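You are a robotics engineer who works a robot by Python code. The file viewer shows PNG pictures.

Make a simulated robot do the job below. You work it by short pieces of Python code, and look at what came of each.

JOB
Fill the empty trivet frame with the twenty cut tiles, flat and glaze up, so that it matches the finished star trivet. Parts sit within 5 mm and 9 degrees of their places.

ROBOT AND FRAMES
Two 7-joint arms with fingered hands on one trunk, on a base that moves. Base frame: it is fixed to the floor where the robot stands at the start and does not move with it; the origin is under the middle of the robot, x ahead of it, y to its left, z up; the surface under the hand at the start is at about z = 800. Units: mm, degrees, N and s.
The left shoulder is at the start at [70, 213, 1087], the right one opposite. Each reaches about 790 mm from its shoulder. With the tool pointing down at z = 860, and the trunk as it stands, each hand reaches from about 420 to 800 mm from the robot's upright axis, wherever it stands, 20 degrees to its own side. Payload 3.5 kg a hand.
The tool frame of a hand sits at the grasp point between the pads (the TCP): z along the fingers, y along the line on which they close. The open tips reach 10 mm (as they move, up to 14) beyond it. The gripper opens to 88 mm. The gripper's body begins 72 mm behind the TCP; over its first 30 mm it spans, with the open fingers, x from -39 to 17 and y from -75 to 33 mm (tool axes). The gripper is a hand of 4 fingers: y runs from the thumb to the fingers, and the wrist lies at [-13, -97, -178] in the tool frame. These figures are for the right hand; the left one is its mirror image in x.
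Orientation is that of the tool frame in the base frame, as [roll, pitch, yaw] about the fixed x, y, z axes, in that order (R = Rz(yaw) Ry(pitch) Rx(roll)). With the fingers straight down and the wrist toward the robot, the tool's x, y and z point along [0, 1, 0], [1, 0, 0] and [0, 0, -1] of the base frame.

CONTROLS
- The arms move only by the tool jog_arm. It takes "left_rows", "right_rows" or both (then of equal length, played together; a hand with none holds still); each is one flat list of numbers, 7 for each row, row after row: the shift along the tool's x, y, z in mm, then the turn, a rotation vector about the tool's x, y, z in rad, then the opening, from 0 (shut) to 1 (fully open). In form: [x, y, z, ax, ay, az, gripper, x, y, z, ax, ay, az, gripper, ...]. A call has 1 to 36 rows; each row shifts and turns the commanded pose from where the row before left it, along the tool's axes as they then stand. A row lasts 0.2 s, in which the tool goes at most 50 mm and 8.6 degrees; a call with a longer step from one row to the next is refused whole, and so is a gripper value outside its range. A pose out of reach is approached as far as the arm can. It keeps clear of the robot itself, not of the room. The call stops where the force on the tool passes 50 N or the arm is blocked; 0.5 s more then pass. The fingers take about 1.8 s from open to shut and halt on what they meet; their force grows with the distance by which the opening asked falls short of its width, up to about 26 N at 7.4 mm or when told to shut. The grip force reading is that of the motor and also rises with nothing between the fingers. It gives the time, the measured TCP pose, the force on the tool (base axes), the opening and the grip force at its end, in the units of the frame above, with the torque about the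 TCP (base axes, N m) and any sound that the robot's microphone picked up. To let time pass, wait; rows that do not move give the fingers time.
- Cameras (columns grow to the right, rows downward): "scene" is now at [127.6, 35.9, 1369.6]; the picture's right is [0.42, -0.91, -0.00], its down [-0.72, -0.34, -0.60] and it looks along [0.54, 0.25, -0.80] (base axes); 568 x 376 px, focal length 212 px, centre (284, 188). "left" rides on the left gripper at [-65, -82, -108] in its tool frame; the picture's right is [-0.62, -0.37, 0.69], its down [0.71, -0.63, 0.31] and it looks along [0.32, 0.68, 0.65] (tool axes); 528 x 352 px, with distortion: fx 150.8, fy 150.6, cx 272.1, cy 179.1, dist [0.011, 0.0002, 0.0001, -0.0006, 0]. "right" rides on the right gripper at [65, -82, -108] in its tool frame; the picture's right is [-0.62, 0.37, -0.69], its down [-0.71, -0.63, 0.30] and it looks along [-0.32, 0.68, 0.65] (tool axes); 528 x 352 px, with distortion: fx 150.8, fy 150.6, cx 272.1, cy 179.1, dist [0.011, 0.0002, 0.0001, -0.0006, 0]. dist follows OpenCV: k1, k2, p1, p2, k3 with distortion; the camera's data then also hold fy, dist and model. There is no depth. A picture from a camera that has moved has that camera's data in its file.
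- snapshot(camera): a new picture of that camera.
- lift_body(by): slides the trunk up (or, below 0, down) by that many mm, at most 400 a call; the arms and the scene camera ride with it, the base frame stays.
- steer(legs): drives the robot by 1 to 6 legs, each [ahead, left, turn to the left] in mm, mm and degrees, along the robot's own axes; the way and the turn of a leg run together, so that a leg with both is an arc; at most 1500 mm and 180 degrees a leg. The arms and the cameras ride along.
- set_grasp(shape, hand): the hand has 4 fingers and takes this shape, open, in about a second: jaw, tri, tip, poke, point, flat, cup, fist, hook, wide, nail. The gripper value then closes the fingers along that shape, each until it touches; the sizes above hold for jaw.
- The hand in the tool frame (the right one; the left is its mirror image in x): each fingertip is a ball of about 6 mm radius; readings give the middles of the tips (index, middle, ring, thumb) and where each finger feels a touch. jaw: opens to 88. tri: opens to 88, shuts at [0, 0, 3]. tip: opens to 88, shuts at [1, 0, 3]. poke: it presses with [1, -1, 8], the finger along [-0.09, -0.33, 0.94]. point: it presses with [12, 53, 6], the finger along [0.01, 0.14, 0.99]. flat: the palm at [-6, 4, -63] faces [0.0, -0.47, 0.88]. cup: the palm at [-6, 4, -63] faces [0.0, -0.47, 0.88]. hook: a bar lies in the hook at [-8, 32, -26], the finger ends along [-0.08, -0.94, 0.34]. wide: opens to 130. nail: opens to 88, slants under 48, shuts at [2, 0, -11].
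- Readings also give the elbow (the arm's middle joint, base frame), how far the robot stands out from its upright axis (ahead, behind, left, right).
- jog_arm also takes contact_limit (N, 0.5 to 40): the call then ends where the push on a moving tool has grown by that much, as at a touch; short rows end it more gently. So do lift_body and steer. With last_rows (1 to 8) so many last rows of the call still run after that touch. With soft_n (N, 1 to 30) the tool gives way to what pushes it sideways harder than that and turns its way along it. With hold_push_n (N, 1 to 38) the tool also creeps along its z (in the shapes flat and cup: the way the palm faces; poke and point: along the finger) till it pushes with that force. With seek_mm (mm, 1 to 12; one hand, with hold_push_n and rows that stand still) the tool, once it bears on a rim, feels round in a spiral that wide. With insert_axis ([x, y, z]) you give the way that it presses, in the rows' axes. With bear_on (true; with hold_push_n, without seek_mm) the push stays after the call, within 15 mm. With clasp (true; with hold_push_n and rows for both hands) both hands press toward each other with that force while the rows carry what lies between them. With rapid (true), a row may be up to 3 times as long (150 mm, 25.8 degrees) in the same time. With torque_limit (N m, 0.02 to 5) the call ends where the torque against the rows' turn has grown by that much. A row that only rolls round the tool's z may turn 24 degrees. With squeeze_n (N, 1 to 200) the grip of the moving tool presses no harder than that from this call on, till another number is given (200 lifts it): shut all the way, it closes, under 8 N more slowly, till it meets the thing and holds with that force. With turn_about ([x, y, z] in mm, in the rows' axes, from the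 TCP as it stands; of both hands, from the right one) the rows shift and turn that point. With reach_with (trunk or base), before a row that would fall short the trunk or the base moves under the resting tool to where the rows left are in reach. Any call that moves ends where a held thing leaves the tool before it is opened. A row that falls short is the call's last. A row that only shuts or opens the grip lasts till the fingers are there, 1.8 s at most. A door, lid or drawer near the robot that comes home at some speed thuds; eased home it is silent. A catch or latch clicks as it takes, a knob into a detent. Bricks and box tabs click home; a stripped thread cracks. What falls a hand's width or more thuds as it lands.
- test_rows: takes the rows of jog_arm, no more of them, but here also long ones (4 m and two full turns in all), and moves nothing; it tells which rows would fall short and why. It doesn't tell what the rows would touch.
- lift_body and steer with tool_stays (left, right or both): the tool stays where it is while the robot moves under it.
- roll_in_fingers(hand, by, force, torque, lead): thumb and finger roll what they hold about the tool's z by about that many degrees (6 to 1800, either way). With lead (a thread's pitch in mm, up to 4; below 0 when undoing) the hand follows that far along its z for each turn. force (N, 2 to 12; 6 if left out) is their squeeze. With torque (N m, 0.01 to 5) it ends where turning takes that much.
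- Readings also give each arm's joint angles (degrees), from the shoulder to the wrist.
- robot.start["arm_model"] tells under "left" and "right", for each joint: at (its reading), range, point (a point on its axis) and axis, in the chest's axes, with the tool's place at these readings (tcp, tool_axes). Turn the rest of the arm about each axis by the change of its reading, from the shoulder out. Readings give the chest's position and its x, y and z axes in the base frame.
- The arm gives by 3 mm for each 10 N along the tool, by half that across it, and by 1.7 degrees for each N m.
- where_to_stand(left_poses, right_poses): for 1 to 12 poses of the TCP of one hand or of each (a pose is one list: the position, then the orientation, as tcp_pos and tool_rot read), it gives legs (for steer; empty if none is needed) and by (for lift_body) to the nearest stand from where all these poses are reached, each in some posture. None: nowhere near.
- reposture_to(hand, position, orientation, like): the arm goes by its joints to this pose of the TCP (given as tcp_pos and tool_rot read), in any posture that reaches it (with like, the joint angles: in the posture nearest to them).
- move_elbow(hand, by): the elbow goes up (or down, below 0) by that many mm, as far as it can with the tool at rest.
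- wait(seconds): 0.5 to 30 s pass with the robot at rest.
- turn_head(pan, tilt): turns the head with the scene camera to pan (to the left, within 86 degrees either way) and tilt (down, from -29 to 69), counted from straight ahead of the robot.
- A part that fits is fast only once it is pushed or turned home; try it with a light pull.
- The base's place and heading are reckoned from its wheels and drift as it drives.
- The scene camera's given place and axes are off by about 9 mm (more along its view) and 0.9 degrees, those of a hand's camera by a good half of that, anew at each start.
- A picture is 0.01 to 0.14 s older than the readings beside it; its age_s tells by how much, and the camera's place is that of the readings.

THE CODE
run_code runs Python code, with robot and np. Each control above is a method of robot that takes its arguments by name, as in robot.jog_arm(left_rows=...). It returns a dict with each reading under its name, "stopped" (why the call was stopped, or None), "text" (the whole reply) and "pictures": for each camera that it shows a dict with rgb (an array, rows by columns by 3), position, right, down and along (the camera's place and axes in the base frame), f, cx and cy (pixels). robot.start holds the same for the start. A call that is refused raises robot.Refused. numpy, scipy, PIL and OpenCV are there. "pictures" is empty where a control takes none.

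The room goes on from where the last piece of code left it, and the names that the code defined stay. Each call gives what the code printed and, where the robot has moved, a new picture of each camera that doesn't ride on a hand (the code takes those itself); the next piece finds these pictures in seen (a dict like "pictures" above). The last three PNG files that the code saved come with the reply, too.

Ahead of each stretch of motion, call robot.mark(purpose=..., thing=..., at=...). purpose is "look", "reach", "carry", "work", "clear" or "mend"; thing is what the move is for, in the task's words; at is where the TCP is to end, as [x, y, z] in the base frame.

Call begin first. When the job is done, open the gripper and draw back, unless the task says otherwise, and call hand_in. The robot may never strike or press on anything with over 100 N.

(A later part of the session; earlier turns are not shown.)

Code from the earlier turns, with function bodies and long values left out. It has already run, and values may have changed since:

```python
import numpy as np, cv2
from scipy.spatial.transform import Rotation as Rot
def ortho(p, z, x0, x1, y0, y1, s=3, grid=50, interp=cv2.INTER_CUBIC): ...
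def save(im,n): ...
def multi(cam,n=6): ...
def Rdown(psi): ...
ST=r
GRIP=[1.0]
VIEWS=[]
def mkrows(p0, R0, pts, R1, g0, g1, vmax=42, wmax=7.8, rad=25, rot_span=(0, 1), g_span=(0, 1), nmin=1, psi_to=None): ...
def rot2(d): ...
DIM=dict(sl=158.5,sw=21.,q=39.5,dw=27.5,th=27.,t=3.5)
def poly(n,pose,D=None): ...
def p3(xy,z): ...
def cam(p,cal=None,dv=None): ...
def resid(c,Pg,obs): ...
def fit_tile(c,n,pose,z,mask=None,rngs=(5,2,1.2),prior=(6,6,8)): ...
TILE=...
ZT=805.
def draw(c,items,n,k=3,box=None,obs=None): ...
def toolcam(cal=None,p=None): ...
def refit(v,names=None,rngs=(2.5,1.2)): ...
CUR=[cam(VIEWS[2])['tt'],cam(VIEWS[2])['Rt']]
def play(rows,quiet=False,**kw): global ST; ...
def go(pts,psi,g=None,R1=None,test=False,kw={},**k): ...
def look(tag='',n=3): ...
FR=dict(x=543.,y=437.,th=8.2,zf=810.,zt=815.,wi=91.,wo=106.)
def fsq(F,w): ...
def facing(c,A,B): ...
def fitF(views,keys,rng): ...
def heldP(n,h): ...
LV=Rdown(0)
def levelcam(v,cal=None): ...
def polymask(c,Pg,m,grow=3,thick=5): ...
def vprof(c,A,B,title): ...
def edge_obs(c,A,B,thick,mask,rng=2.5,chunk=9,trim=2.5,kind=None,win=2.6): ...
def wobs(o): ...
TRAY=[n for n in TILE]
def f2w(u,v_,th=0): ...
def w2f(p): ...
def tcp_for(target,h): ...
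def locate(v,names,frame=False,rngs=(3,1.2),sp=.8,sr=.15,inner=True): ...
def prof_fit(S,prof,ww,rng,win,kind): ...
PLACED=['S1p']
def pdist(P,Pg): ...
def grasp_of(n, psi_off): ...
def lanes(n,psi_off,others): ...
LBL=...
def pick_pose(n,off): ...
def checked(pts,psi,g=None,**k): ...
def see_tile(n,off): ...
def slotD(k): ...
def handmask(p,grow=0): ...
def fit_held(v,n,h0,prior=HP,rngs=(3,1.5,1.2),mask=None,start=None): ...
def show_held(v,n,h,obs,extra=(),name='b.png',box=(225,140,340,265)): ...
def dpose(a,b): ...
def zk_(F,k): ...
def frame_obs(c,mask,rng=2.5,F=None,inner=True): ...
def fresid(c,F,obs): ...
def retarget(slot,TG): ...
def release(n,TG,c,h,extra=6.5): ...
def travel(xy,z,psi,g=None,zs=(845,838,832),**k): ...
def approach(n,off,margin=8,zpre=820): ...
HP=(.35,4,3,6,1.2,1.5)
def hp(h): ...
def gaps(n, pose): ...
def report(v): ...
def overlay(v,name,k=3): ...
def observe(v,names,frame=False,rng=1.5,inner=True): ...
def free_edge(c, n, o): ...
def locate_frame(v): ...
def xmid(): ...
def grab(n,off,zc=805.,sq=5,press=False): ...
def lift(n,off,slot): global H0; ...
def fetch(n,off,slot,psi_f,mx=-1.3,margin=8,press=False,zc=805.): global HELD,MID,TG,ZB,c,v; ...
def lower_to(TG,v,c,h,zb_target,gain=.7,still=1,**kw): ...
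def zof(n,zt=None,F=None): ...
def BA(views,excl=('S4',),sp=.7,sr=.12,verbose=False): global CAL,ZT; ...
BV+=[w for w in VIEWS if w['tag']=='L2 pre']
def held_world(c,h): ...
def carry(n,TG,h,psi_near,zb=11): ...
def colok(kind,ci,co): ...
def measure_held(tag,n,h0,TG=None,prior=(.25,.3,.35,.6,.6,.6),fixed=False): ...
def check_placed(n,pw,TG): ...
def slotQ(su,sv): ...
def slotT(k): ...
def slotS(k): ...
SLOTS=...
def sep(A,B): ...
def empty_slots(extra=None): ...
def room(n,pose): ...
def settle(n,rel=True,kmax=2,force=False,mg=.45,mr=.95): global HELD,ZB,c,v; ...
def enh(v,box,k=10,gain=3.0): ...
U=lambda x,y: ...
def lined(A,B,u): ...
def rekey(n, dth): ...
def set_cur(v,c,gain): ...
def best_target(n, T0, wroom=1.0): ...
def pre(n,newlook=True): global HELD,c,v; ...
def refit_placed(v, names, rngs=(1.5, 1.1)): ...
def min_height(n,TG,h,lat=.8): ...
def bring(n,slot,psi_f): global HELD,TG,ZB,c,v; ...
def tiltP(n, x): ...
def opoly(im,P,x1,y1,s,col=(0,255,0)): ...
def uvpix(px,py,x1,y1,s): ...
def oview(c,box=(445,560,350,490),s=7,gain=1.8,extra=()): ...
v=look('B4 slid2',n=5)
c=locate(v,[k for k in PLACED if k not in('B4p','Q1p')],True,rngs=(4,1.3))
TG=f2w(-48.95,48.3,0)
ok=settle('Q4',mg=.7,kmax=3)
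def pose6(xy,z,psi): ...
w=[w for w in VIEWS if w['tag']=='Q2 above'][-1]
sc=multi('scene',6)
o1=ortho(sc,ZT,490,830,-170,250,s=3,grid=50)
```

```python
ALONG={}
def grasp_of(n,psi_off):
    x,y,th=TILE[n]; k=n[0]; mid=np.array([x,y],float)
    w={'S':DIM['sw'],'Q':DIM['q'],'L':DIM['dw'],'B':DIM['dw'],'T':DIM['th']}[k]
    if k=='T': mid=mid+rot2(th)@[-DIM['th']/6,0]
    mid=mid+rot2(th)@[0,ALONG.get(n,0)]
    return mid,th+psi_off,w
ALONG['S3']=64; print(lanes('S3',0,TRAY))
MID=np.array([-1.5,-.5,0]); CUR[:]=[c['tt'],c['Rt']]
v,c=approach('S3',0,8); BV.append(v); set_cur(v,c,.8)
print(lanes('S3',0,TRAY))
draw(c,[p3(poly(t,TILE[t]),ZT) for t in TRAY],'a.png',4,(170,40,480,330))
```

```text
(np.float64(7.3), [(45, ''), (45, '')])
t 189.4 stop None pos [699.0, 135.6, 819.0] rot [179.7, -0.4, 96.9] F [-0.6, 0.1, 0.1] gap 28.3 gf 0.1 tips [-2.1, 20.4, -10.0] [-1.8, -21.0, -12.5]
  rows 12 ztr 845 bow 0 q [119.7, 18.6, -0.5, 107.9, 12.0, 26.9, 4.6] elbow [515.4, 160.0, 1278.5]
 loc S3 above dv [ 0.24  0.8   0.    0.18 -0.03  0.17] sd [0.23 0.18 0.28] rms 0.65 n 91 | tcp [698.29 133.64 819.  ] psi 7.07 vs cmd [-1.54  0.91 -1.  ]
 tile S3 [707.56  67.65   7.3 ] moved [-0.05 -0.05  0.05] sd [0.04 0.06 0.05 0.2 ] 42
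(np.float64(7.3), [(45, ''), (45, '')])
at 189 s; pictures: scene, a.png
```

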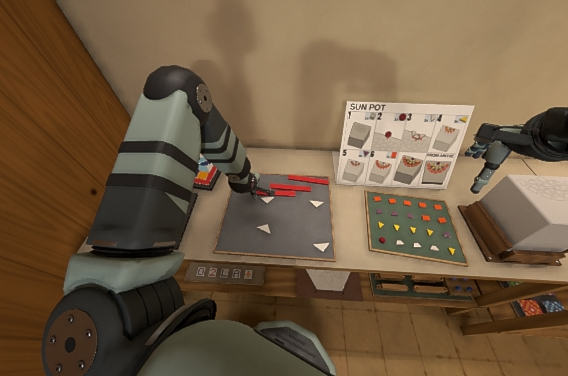

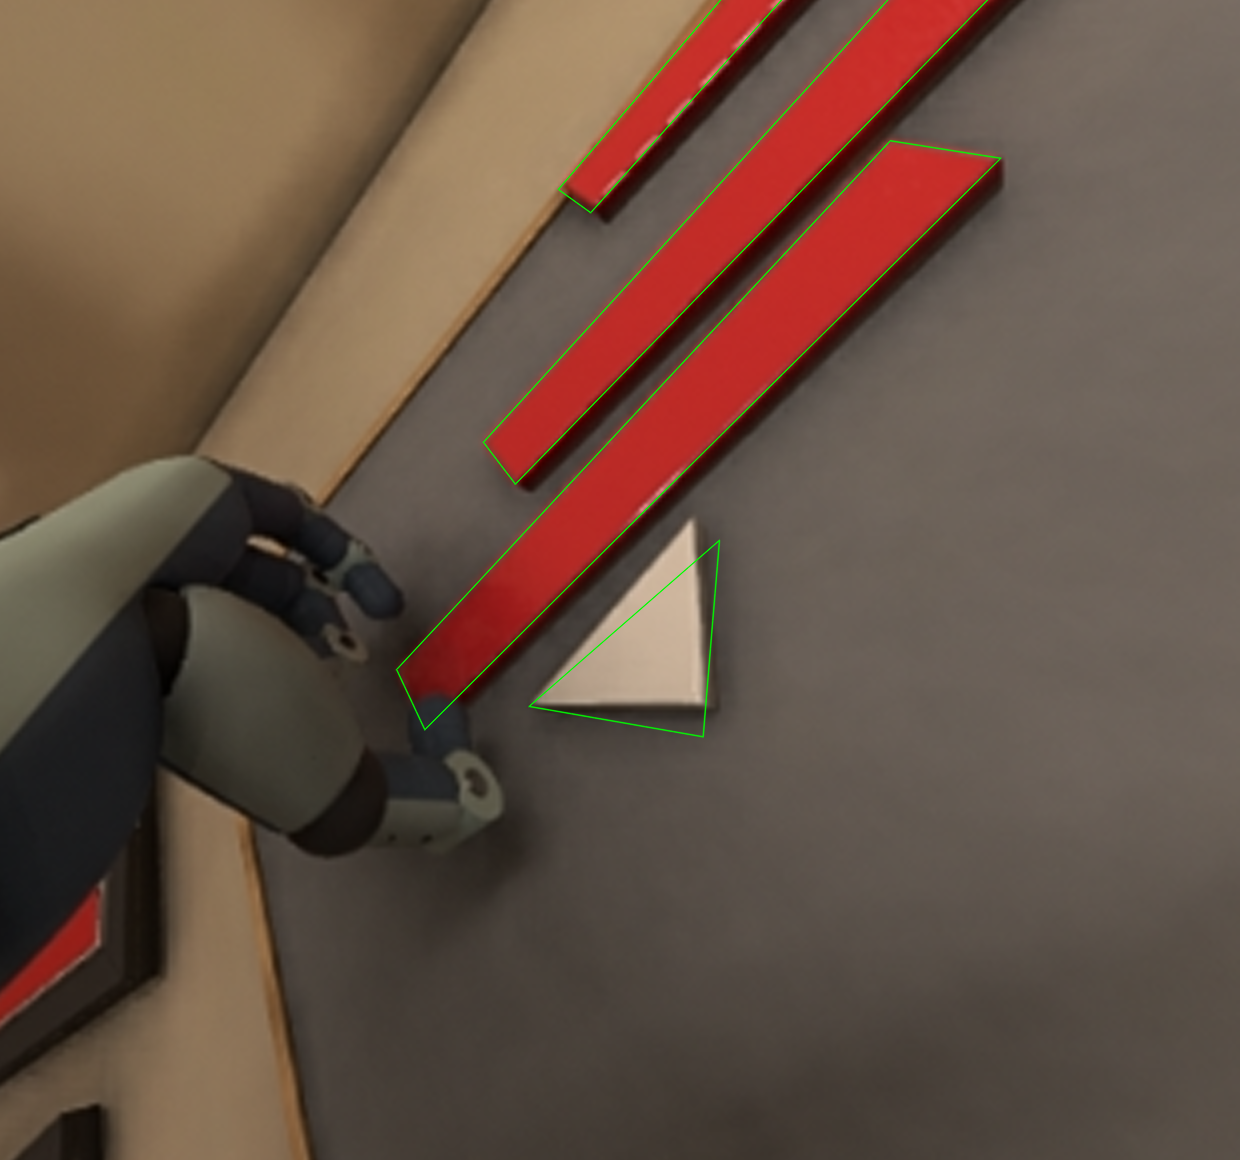

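```python
pose,obs,sd=fit_tile(c,'T1',TILE['T1']+[3,0,9],ZT,handmask(v),rngs=(5,2,1.2)); print(pose.round(2),sd.round(2),len(obs)); TILE['T1']=pose
for w in BV: w['fits'].pop('T1',None)
pose4,obs,sd=fit_tile(c,'S4',TILE['S4'],ZT+2,handmask(v),rngs=(4,2,1.2)); print(pose4.round(2),sd.round(2),len(obs))
print(lanes('S3',0,TRAY), poly('T1',TILE['T1']).round(1), sep(poly('T1',TILE['T1']),poly('S3',TILE['S3'])))
c=locate(v,[t for t in TRAY if t!='S4']); set_cur(v,c,.8)
r=grab('S3',0,zc=805.0)
p=CUR[0]+np.r_[rot2(TILE['S3'][2])@[0,64],1.0]
robot.mark(purpose='work',thing=LBL['S'],at=[float(x) for x in p])
r=go([p],TILE['S3'][2],vmax=18); print(r.get('left_touch'))
v=look('S3 slid'); c=locate(v,[t for t in TRAY if t not in('S4','S3')])
TILE['S3'][:2]+=rot2(TILE['S3'][2])@[0,64]
pose,obs,sd=fit_tile(c,'S3',TILE['S3'],ZT,handmask(v),rngs=(5,2,1.2)); print(pose.round(2),sd.round(2),len(obs)); TILE['S3']=pose
for w in BV: w['fits'].pop('S3',None)
draw(c,[p3(poly(t,TILE[t]),ZT) for t in TRAY],'a.png',4,(170,40,480,330))
```

```text
[673.95  85.86  13.84] [0.08 0.12 0.25 0.21] 15
[791.81 -50.09  -0.77] [0.22 0.26 0.3  0.27] 23
(np.float64(7.3), [(45, ''), (45, '')]) [[688.8  62.3]
 [676.2 113.7]
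 [656.8  81.6]] 8.989701472140728
 loc S3 above dv [0.22 0.85 0.02 0.13 0.03 0.13] sd [0.19 0.11 0.25] rms 0.48 n 103 | tcp [698.28 133.68 819.02] psi 7.04 vs cmd [-1.56  0.95 -0.98]
t 191.7 stop None pos [701.5, 134.8, 805.4] rot [179.8, 0.0, 97.1] F [-0.7, -0.2, -0.2] gap 16.8 gf 4.4 tips [-2.0, 13.6, -10.9] [-2.3, -15.6, -12.1]
  touch [[-0.4, 9.9, -10.0], None, None, [-0.7, -11.3, -10.2]]
t 193.1 stop None pos [693.8, 196.6, 807.4] rot [179.8, 0.0, 97.1] F [0.4, -0.6, -0.4] gap 15.6 gf 4.7 tips [-1.6, 13.0, -10.6] [-2.3, -15.6, -12.1]
[[-1.8, 9.5, -8.8], None, None, [-0.7, -11.7, -9.3]]
 loc S3 slid dv [-0.34 -0.53 -0.54  0.03  0.07  0.14] sd [0.27 0.14 0.36] rms 0.32 n 51 | tcp [692.61 194.76 807.47] psi 7.28 vs cmd [ 1.02 -1.4   1.47]
[700.38 129.28   6.34] [0.04 0.07 0.05 0.2 ] 43
at 193 s; pictures: scene, a.png
```

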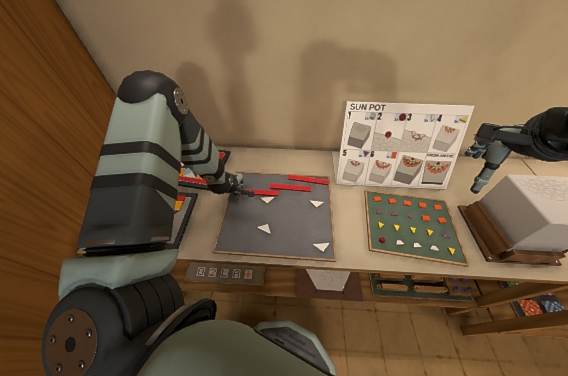

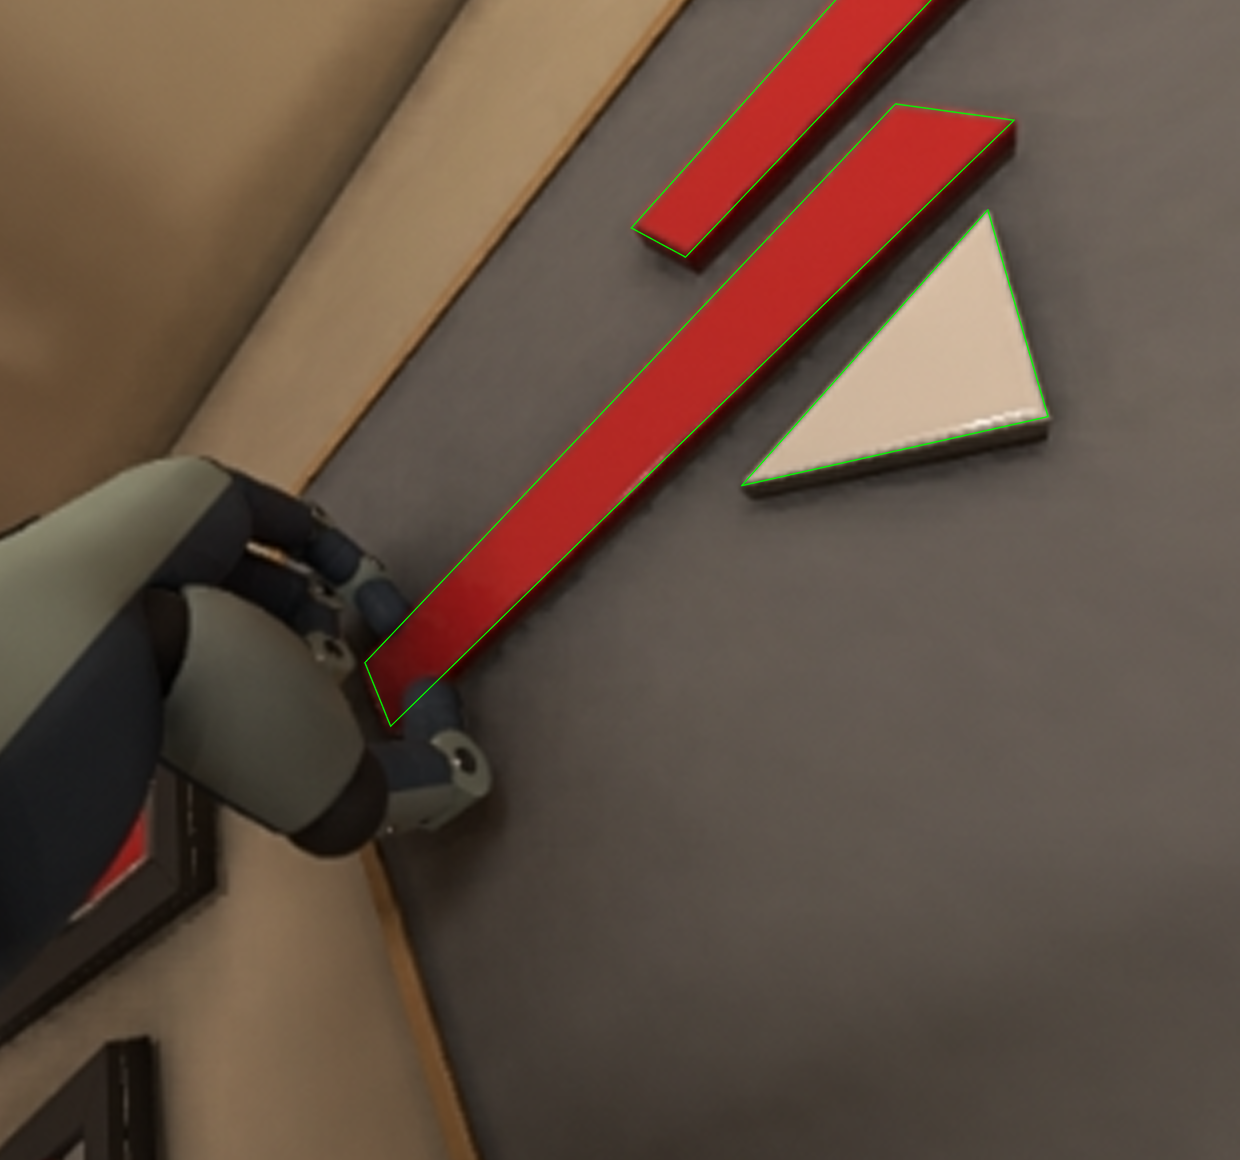

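```python
ALONG['S3']=0; MID=np.array([-1.5,-.5,0]); print(lanes('S3',0,TRAY))
CUR[:]=[c['tt'],c['Rt']]; g=(20.5+9)/88
xy,psi,w=pick_pose('S3',0)
robot.mark(purpose='reach',thing=LBL['S'],at=[float(xy[0]),float(xy[1]),804.6])
rows=mkrows(CUR[0],CUR[1],[[xy[0],xy[1],809.5]],Rdown(psi),g,g,vmax=22)
r=play(np.r_[[[0,0,0,0,0,0,g]],rows]); print(r.get('left_touch'))
v=look('S3 above2'); c=locate(v,[t for t in TRAY if t not in('S4','S3')])
pose,obs,sd=fit_tile(c,'S3',TILE['S3'],ZT,handmask(v),rngs=(4,2,1.2)); print(pose.round(2),sd.round(2),len(obs),sorted({o['e'] for o in obs})); TILE['S3']=pose
draw(c,[p3(poly(t,TILE[t]),ZT) for t in TRAY],'a.png',4,(170,40,480,330))
print(pick_pose('S3',0), c['tt'])
```

```text
(np.float64(6.3), [(45, ''), (45, '')])
t 195.6 stop None pos [699.3, 131.9, 808.9] rot [-179.7, 0.3, 96.7] F [-0.1, -0.5, 0.2] gap 29.7 gf 0.1 tips [-1.0, 21.2, -10.1] [-1.2, -22.5, -11.2]
None
 loc S3 above2 dv [-0.46 -1.23  0.6   0.01  0.03  0.19] sd [0.23 0.16 0.32] rms 0.47 n 61 | tcp [698.38 131.35 808.51] psi 6.82 vs cmd [-2.33  0.52 -0.99]
[699.56 129.49   6.9 ] [0.1  0.08 0.13 0.22] 23 [0, 1, 2, 3]
(array([699.87398898, 131.03791484]), np.float64(6.904719460101476), 20.5) [698.38133616 131.34505282 808.50760433]
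at 196 s; pictures: scene, a.png
```

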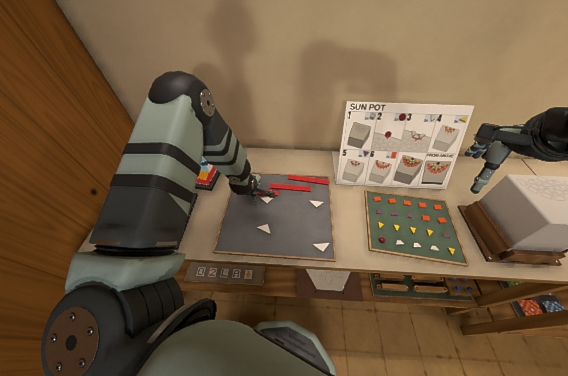

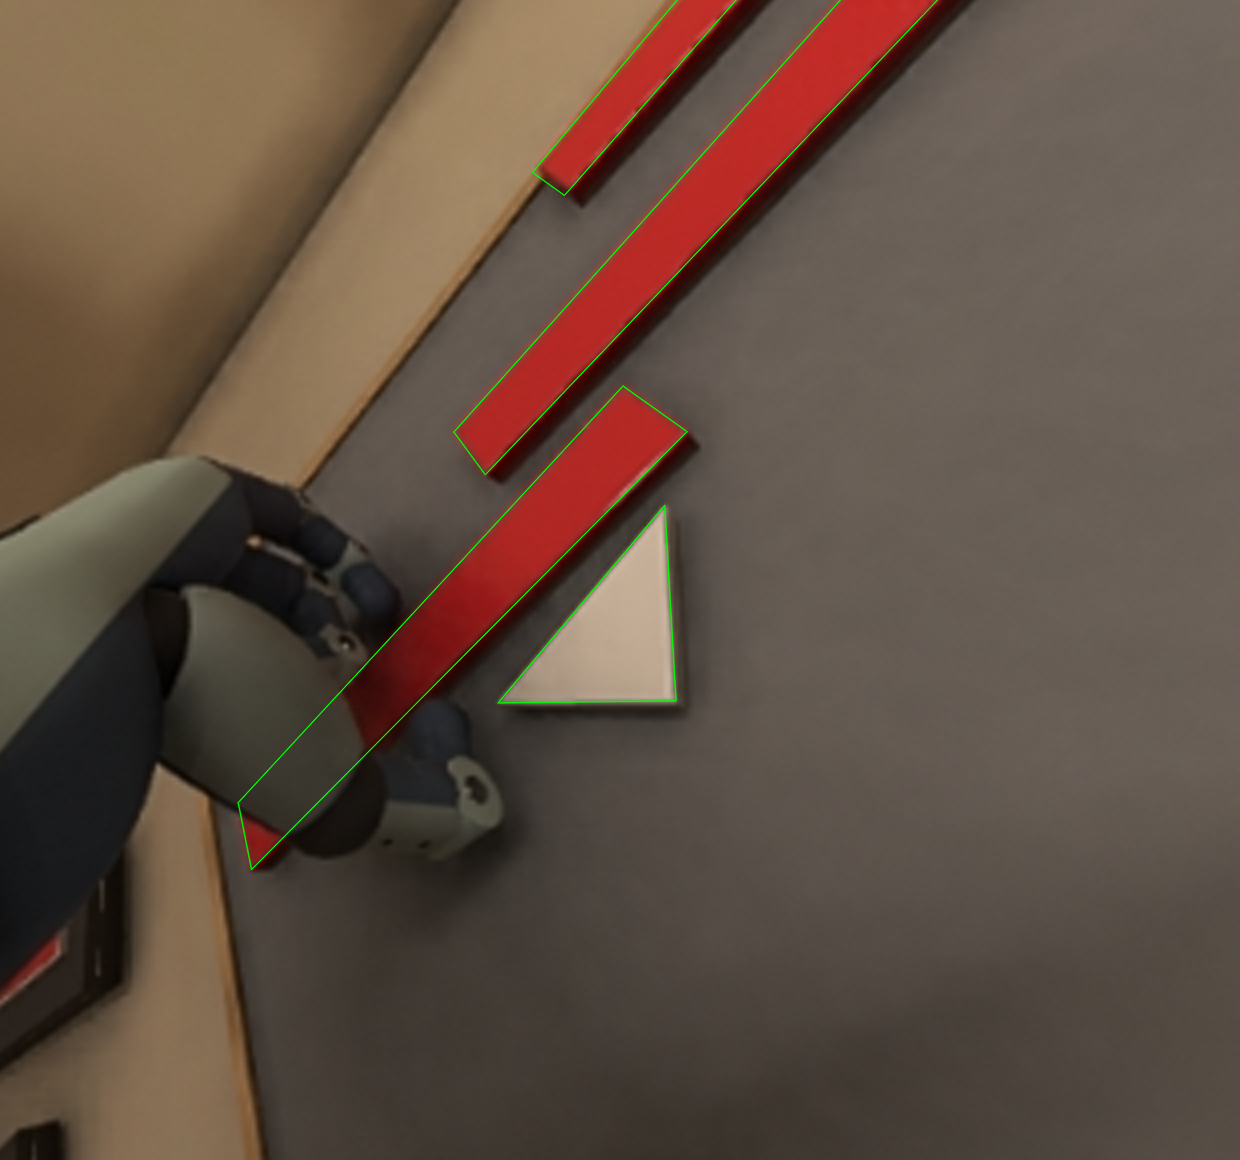

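```python
def grab2(n,off,zc,sq=5):
    xy,psi,w=pick_pose(n,off); g=GRIP[0]
    rows=mkrows(CUR[0],CUR[1],[[xy[0],xy[1],zc]],Rdown(psi),g,g,vmax=4)
    r=play(np.r_[rows,[[0,0,0,0,0,0,g]],[[0,0,0,0,0,0,0]]*2],squeeze_n=sq); print('  touch',r.get('left_touch'))
    if r['stopped'] or r['left_finger_gap']<w-8: raise RuntimeError('grasp?')
    return r
set_cur(v,c,.7)
grab2('S3',0,804.7)
v,c,HELD=lift('S3',0,f2w(*SLOTS['Ss1']))
```

```text
t 197.6 stop None pos [700.1, 131.5, 803.0] rot [179.8, -0.3, 96.7] F [0.1, -0.2, 0.1] gap 17.5 gf 5.4 tips [-1.8, 14.3, -10.8] [-2.2, -15.9, -11.8]
  touch [[-1.8, 9.7, -10.9], None, None, [-2.7, -10.9, -11.4]]
t 198.4 stop None pos [701.0, 132.4, 820.7] rot [179.8, -0.3, 96.7] F [-0.5, 0.0, -0.2] gap 15.7 gf 4.9 tips [-2.0, 12.9, -9.8] [-2.0, -16.0, -11.0]
  touch [[-2.0, 9.3, -10.1], None, None, [-1.8, -11.6, -10.8]]
 held [-0.77 -1.29 11.57  0.24 -0.02  1.21] sd [0.33 0.15 0.4  0.32 0.37 0.52 0.17] 35
 loc S3 lifted dv [-0.28 -0.48  0.64  0.03  0.03  0.1 ] sd [0.2  0.15 0.34] rms 0.41 n 58 | tcp [699.73 131.61 820.92] psi 6.81 vs cmd [-0.15  0.57  0.22]
at 198 s; pictures: scene
```

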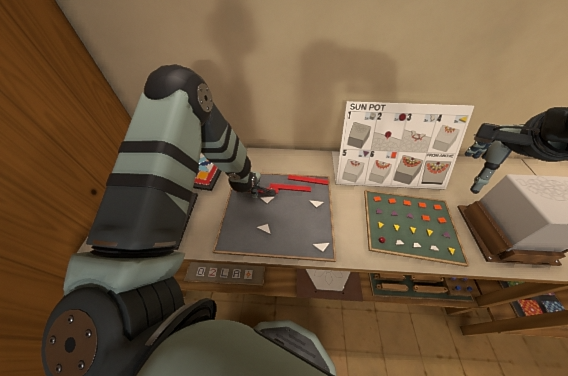

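```python
def show_held(v,n,h,obs,extra=(),name='b.png',box=(225,140,340,265)):
    k=7
    if n[0]=='S': box=(205,80,365,285); k=6
    a=draw(levelcam(v),[heldP(n,h)],None,k,box,obs)
    b=draw(cam(v),list(extra),None,k,box); save(np.hstack([a,b]),name)
show_held(v,'S3',HELD,v['hobs'],name='a.png')
bring('S3',np.array([-10.6,81.3,90]),90)
```

```text
release height (5.0, 'index rim') psi 96.8388031433358
t 201.9 stop None pos [517.2, 522.3, 820.6] rot [179.8, -0.2, -173.3] F [-0.7, -0.5, -1.2] gap 15.7 gf 5.3 tips [-2.0, 12.9, -9.8] [-2.0, -16.0, -11.0]
  rows 15 ztr 845 bow 0 q [131.7, 51.1, -31.5, 97.3, 32.4, 6.1, 50.6] elbow [443.0, 328.1, 1261.3]
  touch [[-2.0, 8.8, -10.5], None, None, [-1.4, -11.7, -11.3]]
 lifted [-0.77 -1.29 11.57  0.24 -0.02  1.21] 
 loose  [-0.87 -1.15 11.76  0.09 -0.56  0.04] [0.32 0.16 0.4  0.35 0.38 0.6  0.18] 39 
 tight  [-0.81 -1.18 11.65  0.16 -0.49  0.25] 0.1
 loc S3 pre dv [ 0.52 -0.11  0.35  0.13  0.04 -0.08] sd [0.06 0.08 0.08] rms 0.53 n 109 | tcp [516.1  521.5  820.04] psi 96.67 vs cmd [ 2.11  0.72 -0.86]
 in frame [-8.5  81.79 89.71] bottom over floor 11.78 off target [ 2.1   0.49 -0.29]
at 202 s; pictures: scene, a.png, b.png
```

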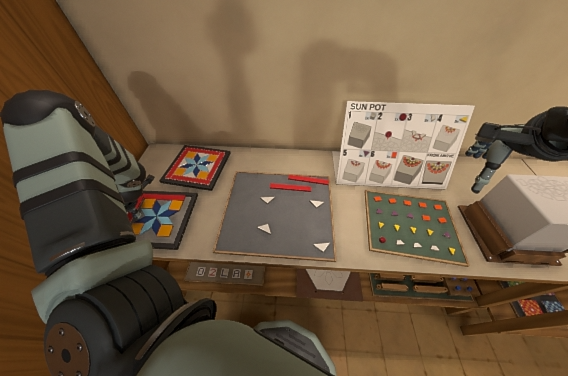

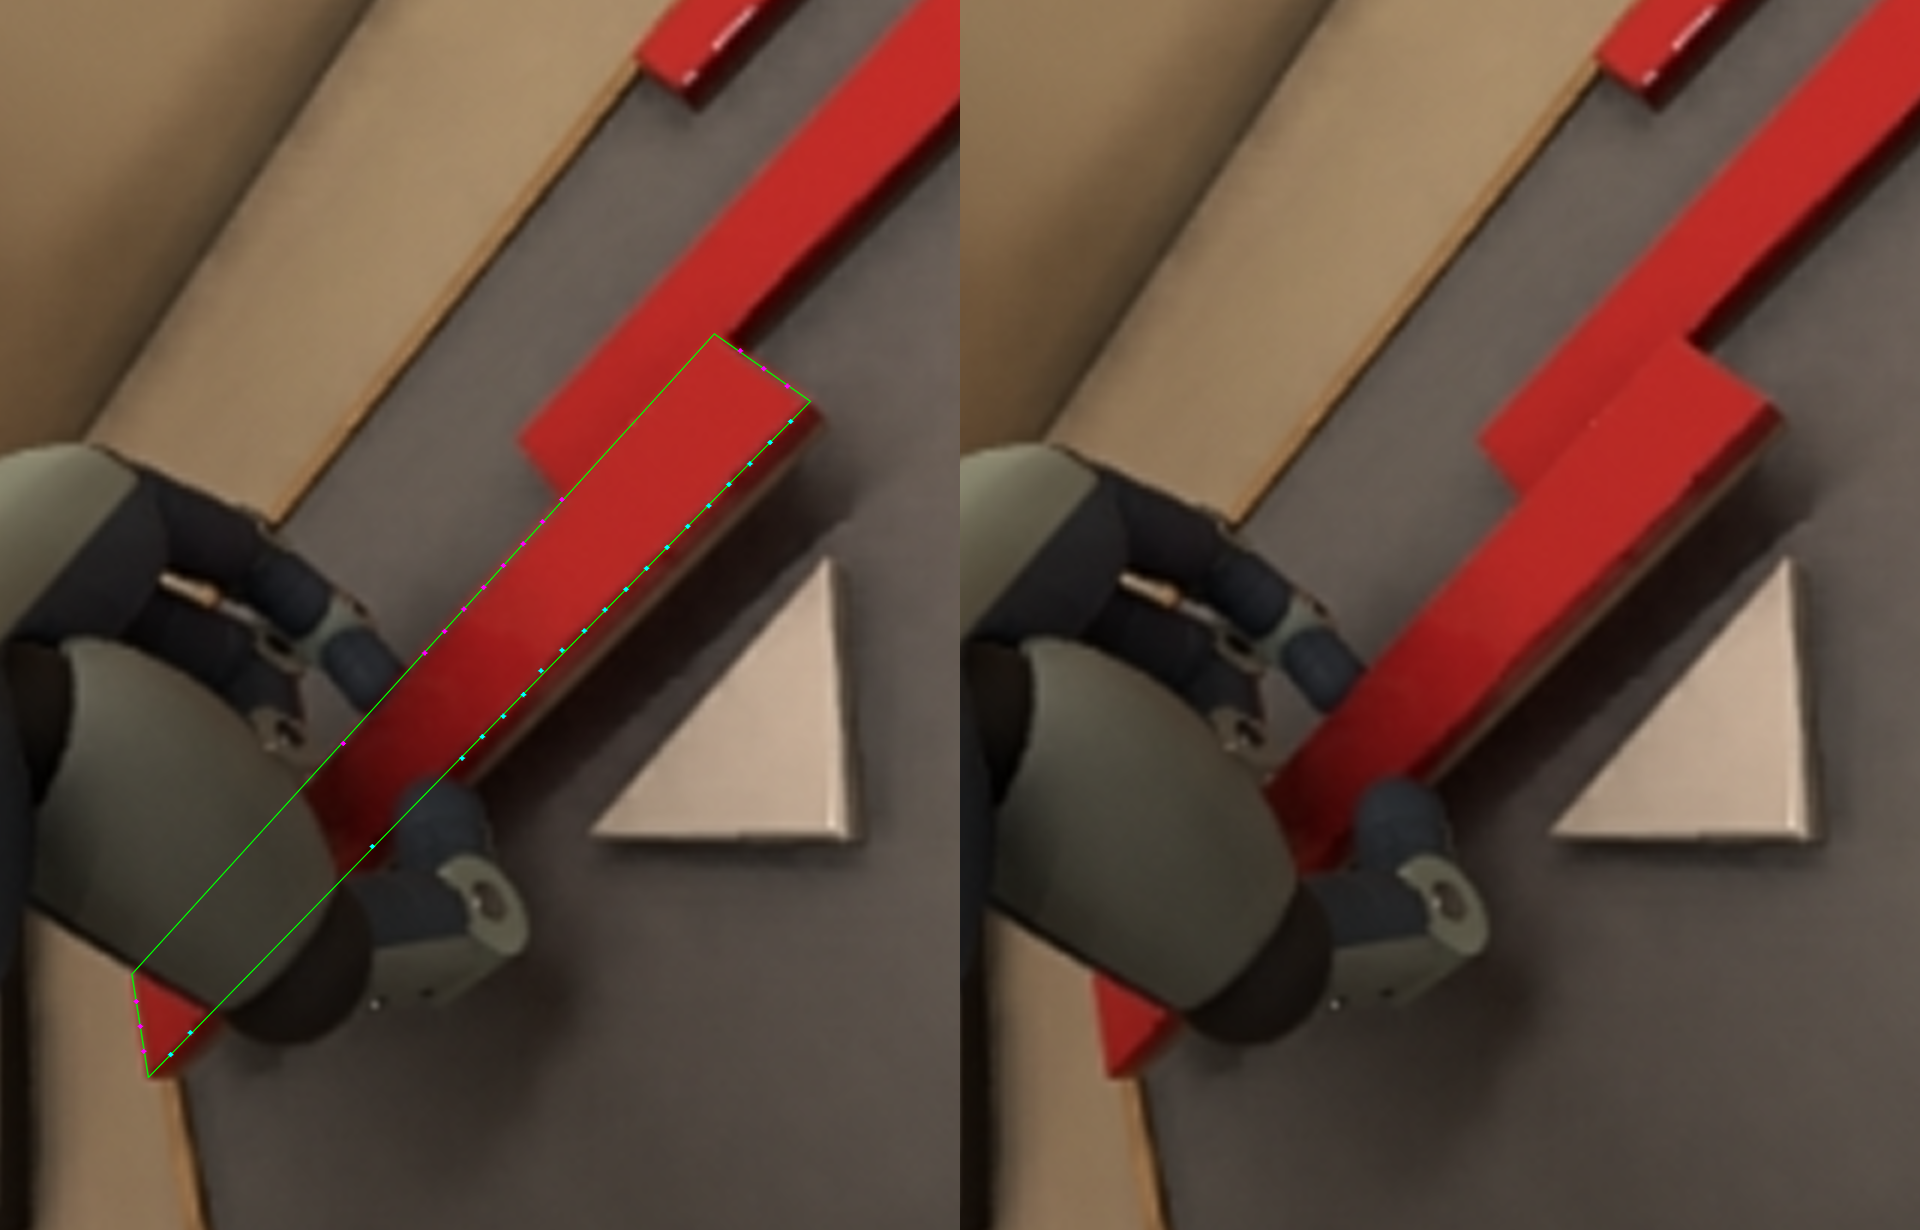

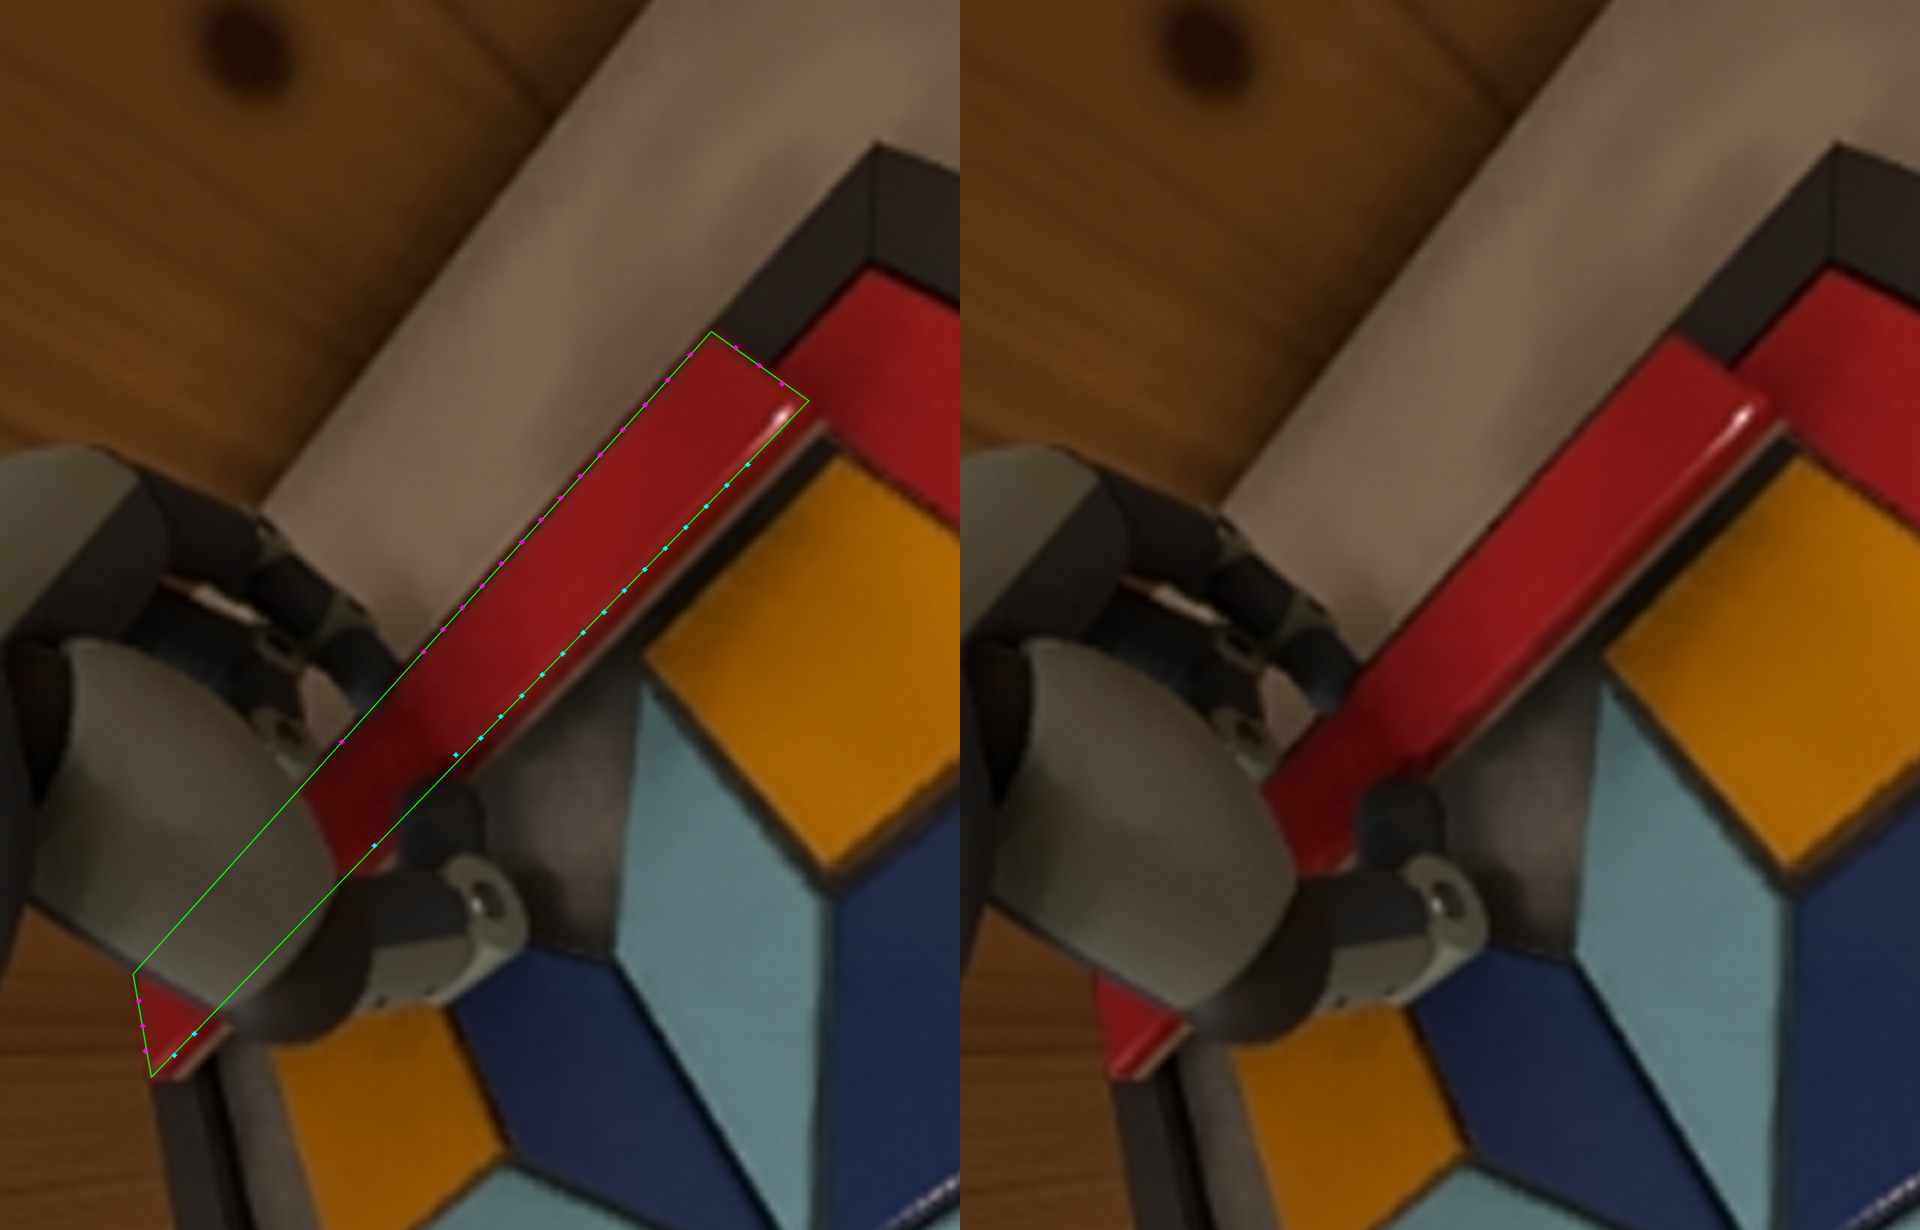

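```python
refit_placed(v,['Q2p','Q4p','L4p','B3p'])
TG=f2w(-10.7,81.3,90); print(gaps('S3',TG))
r=lower_to(TG,v,c,HELD,5.8,gain=.6)
v,c,HELD=measure_held('S3 low','S3',HELD,TG=TG,fixed=True); pw,zb,Rw=held_world(c,HELD); print(gaps('S3',pw),'ends dz',Rw[2,1]*78.5, r.get('left_touch'))
```

```text
Q2p [49.55 50.81  0.75] chg [-0.    0.08  0.43] 6 [1, 3]
   Q4p [-48.17  47.66   0.62] chg [-0.08 -0.    0.07] 4 [2]
   L4p [ 14.19  33.74 -22.15] chg [ 0.15 -0.15 -0.2 ] 5 [1]
{'S1p': 2.2, 'L4p': 4.9, 'Q2p': 0.7, 'Q4p': 3.9, 'wall': -0.4}
t 202.6 stop None pos [514.2, 522.5, 813.9] rot [-179.6, -0.2, -173.2] F [-0.3, -0.3, -0.9] gap 15.7 gf 5.5 tips [-2.0, 12.9, -9.8] [-2.0, -16.0, -11.0]
 loc S3 low dv [ 0.59 -0.94  0.06  0.11 -0.08 -0.04] sd [0.05 0.08 0.07] rms 0.58 n 111 | tcp [513.85 520.45 814.11] psi 96.64 vs cmd [-0.12 -0.29  0.05]
 held [-0.84 -1.13 11.69  0.22 -0.64  0.22] chg [ 0.01  0.13 -0.05  0.33]  rms 0.15 41 in frame [-10.88  81.09  89.78] bottom over floor 5.84 ('off target', array([-0.18, -0.21, -0.22]))
{'S1p': 2.4, 'L4p': 4.5, 'Q2p': 0.2, 'Q4p': 3.8, 'wall': -0.5} ends dz -0.7449022291006098 [[-1.7, 8.5, -10.4], None, None, [-2.0, -10.8, -10.7]]
at 203 s; pictures: scene, b.png
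```

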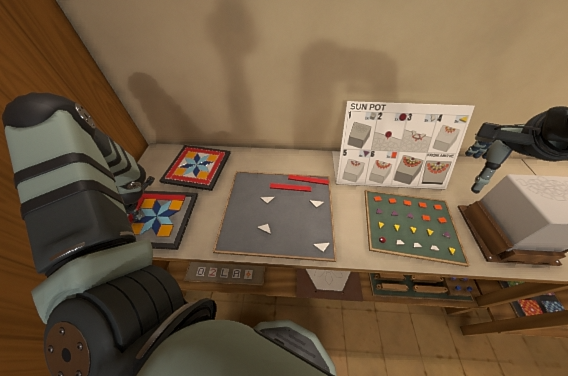

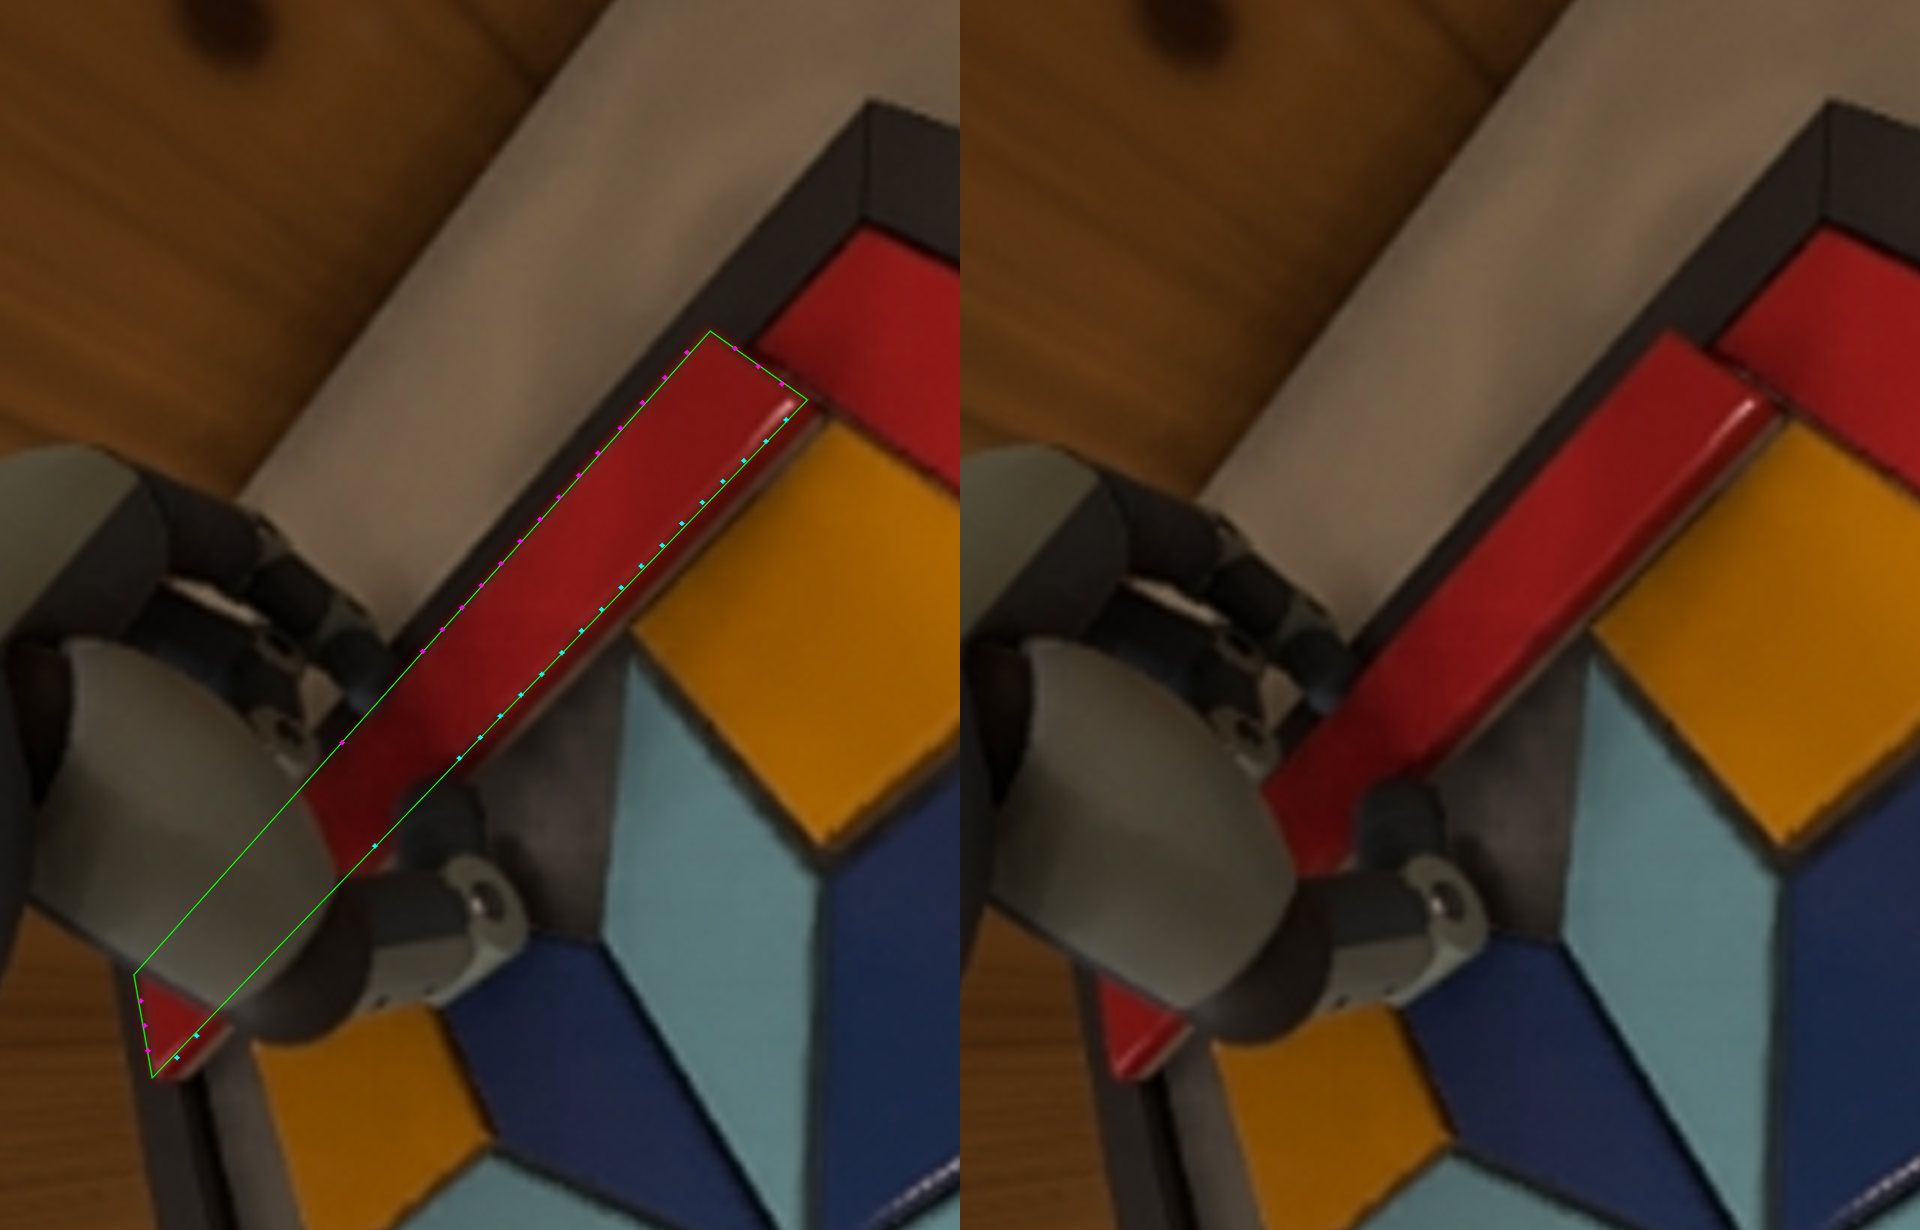

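```python
h,obs,sd=fit_held(v,'S3',HELD,prior=(.2,.4,.3,2,2,.5),rngs=(1.5,1.)); print(h.round(2),sd.round(2)); HELD=h
pw,zb,Rw=held_world(c,HELD); print(w2f(pw).round(2),zb-FR['zf'],'near end dz',Rw[2,1]*78.5,gaps('S3',pw))
print('hand roll',np.degrees((c['Rt']@LV.T)[2,1]),np.degrees((c['Rt']@LV.T)[2,0]))
pose,o,sd=fit_tile(c,'Q2p',TILE['Q2p'],zof('Q2p'),v['mask'],rngs=(1.5,1.1),prior=(1,1,1.5)); print(w2f(pose).round(2),sd.round(2),[x['e'] for x in o])
save(enh(v,(295,125,365,200),14,2.0),'a.png')
```

```text
[-0.85 -1.03 11.68  0.44 -0.91  0.47] [0.15 0.12 0.19 0.24 0.22 0.35 0.14]
[-10.95  81.06  90.  ] 5.825027929468433 near end dz -1.1179177145265935 {'S1p': 2.5, 'L4p': 4.7, 'Q2p': 0.5, 'Q4p': 3.7, 'wall': -0.2}
hand roll 0.09241920722431572 -0.2851387232690384
[49.35 50.75  0.76] [0.04 0.06 0.19 0.07] [0, 0, 0, 0, 0, 0, 2, 2, 2, 2, 2, 3, 3, 3, 3, 3, 3]
at 203 s; pictures: a.png
```

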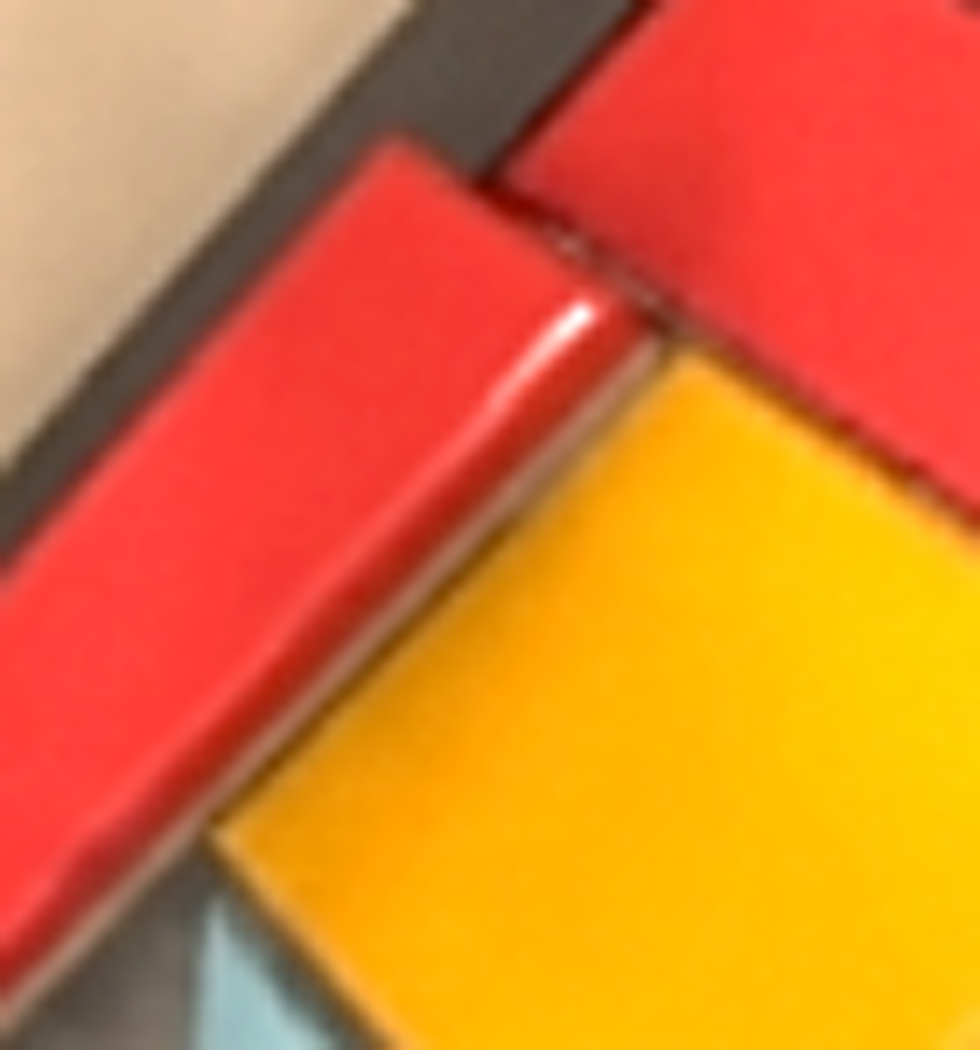

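```python
g=GRIP[0]; CUR[:]=[c['tt'],c['Rt']]
r=play([[0,0,.1,0,.021,0,g],[0,-.7,0,0,0,0,g],[0,-.7,0,0,0,0,g],[0,0,0,0,0,0,g]])
def meas_strip(tag,n,moving=()):
    global v,c,HELD
    v=look(tag); h,obs,sd=fit_held(v,n,HELD,prior=(.2,.4,.3,2,2,.5),rngs=(2.5,1.5,1.)); print(' held',h.round(2),'chg',(h-HELD).round(2),sd[-1].round(2),len(obs)); HELD=h
    v['mask']=polymask(levelcam(v),heldP(n,h),handmask(v),grow=1,thick=7); v['hobs']=obs; v['h']=h
    c=locate(v,[k for k in PLACED if k not in moving],True,rngs=(6,3,1.3)); CUR[:]=[c['tt'],c['Rt']]
    for k in moving:
        pose,o,sd=fit_tile(c,k,TILE[k],zof(k),v['mask'],rngs=(2,1.1),prior=(1.5,1.5,2.5))
        print('  ',k,w2f(pose).round(2),'moved',dpose(pose,TILE[k]).round(2),None if sd is None else sd.round(2),sorted({x['e'] for x in o})); TILE[k]=pose
    pw,zb,Rw=held_world(c,HELD); print(' in frame',w2f(pw).round(2),'zb',round(zb-FR['zf'],2),'left(hand) end dz',round(Rw[2,1]*78.5,2),gaps(n,pw),ST.get('left_touch'))
    show_held(v,n,h,obs); return pw
pw=meas_strip('S3 pushed','S3',['Q2p'])
```

```text
t 203.9 stop None pos [514.5, 520.4, 812.7] rot [-179.5, -1.2, -173.3] F [0.1, 0.3, -0.7] gap 15.7 gf 5.1 tips [-2.0, 12.9, -9.8] [-2.0, -16.0, -11.0]
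 held [-0.88 -0.85 11.7   0.6  -0.94  0.46] chg [-0.03  0.18  0.02  0.16 -0.03 -0.01] 0.15 38
 loc S3 pushed dv [-0.13 -0.7  -0.08  0.18  0.09 -0.02] sd [0.05 0.09 0.08] rms 0.63 n 106 | tcp [515.49 519.06 813.41] psi 96.67 vs cmd [ 1.47 -0.01 -0.62]
   Q2p [49.5  49.46 -0.12] moved [-0.05 -1.35 -0.88] [0.05 0.06 0.23 0.13] [0, 2, 3]
 in frame [-9.54 79.45 90.2 ] zb 5.12 left(hand) end dz 0.34 {'S1p': 1.0, 'L4p': 3.2, 'B3p': 3.9, 'Q2p': 0.6, 'Q4p': 2.0, 'wall': 1.1} [[-1.6, 8.5, -10.3], None, None, [-1.8, -11.1, -10.8]]
at 204 s; pictures: scene, b.png
```

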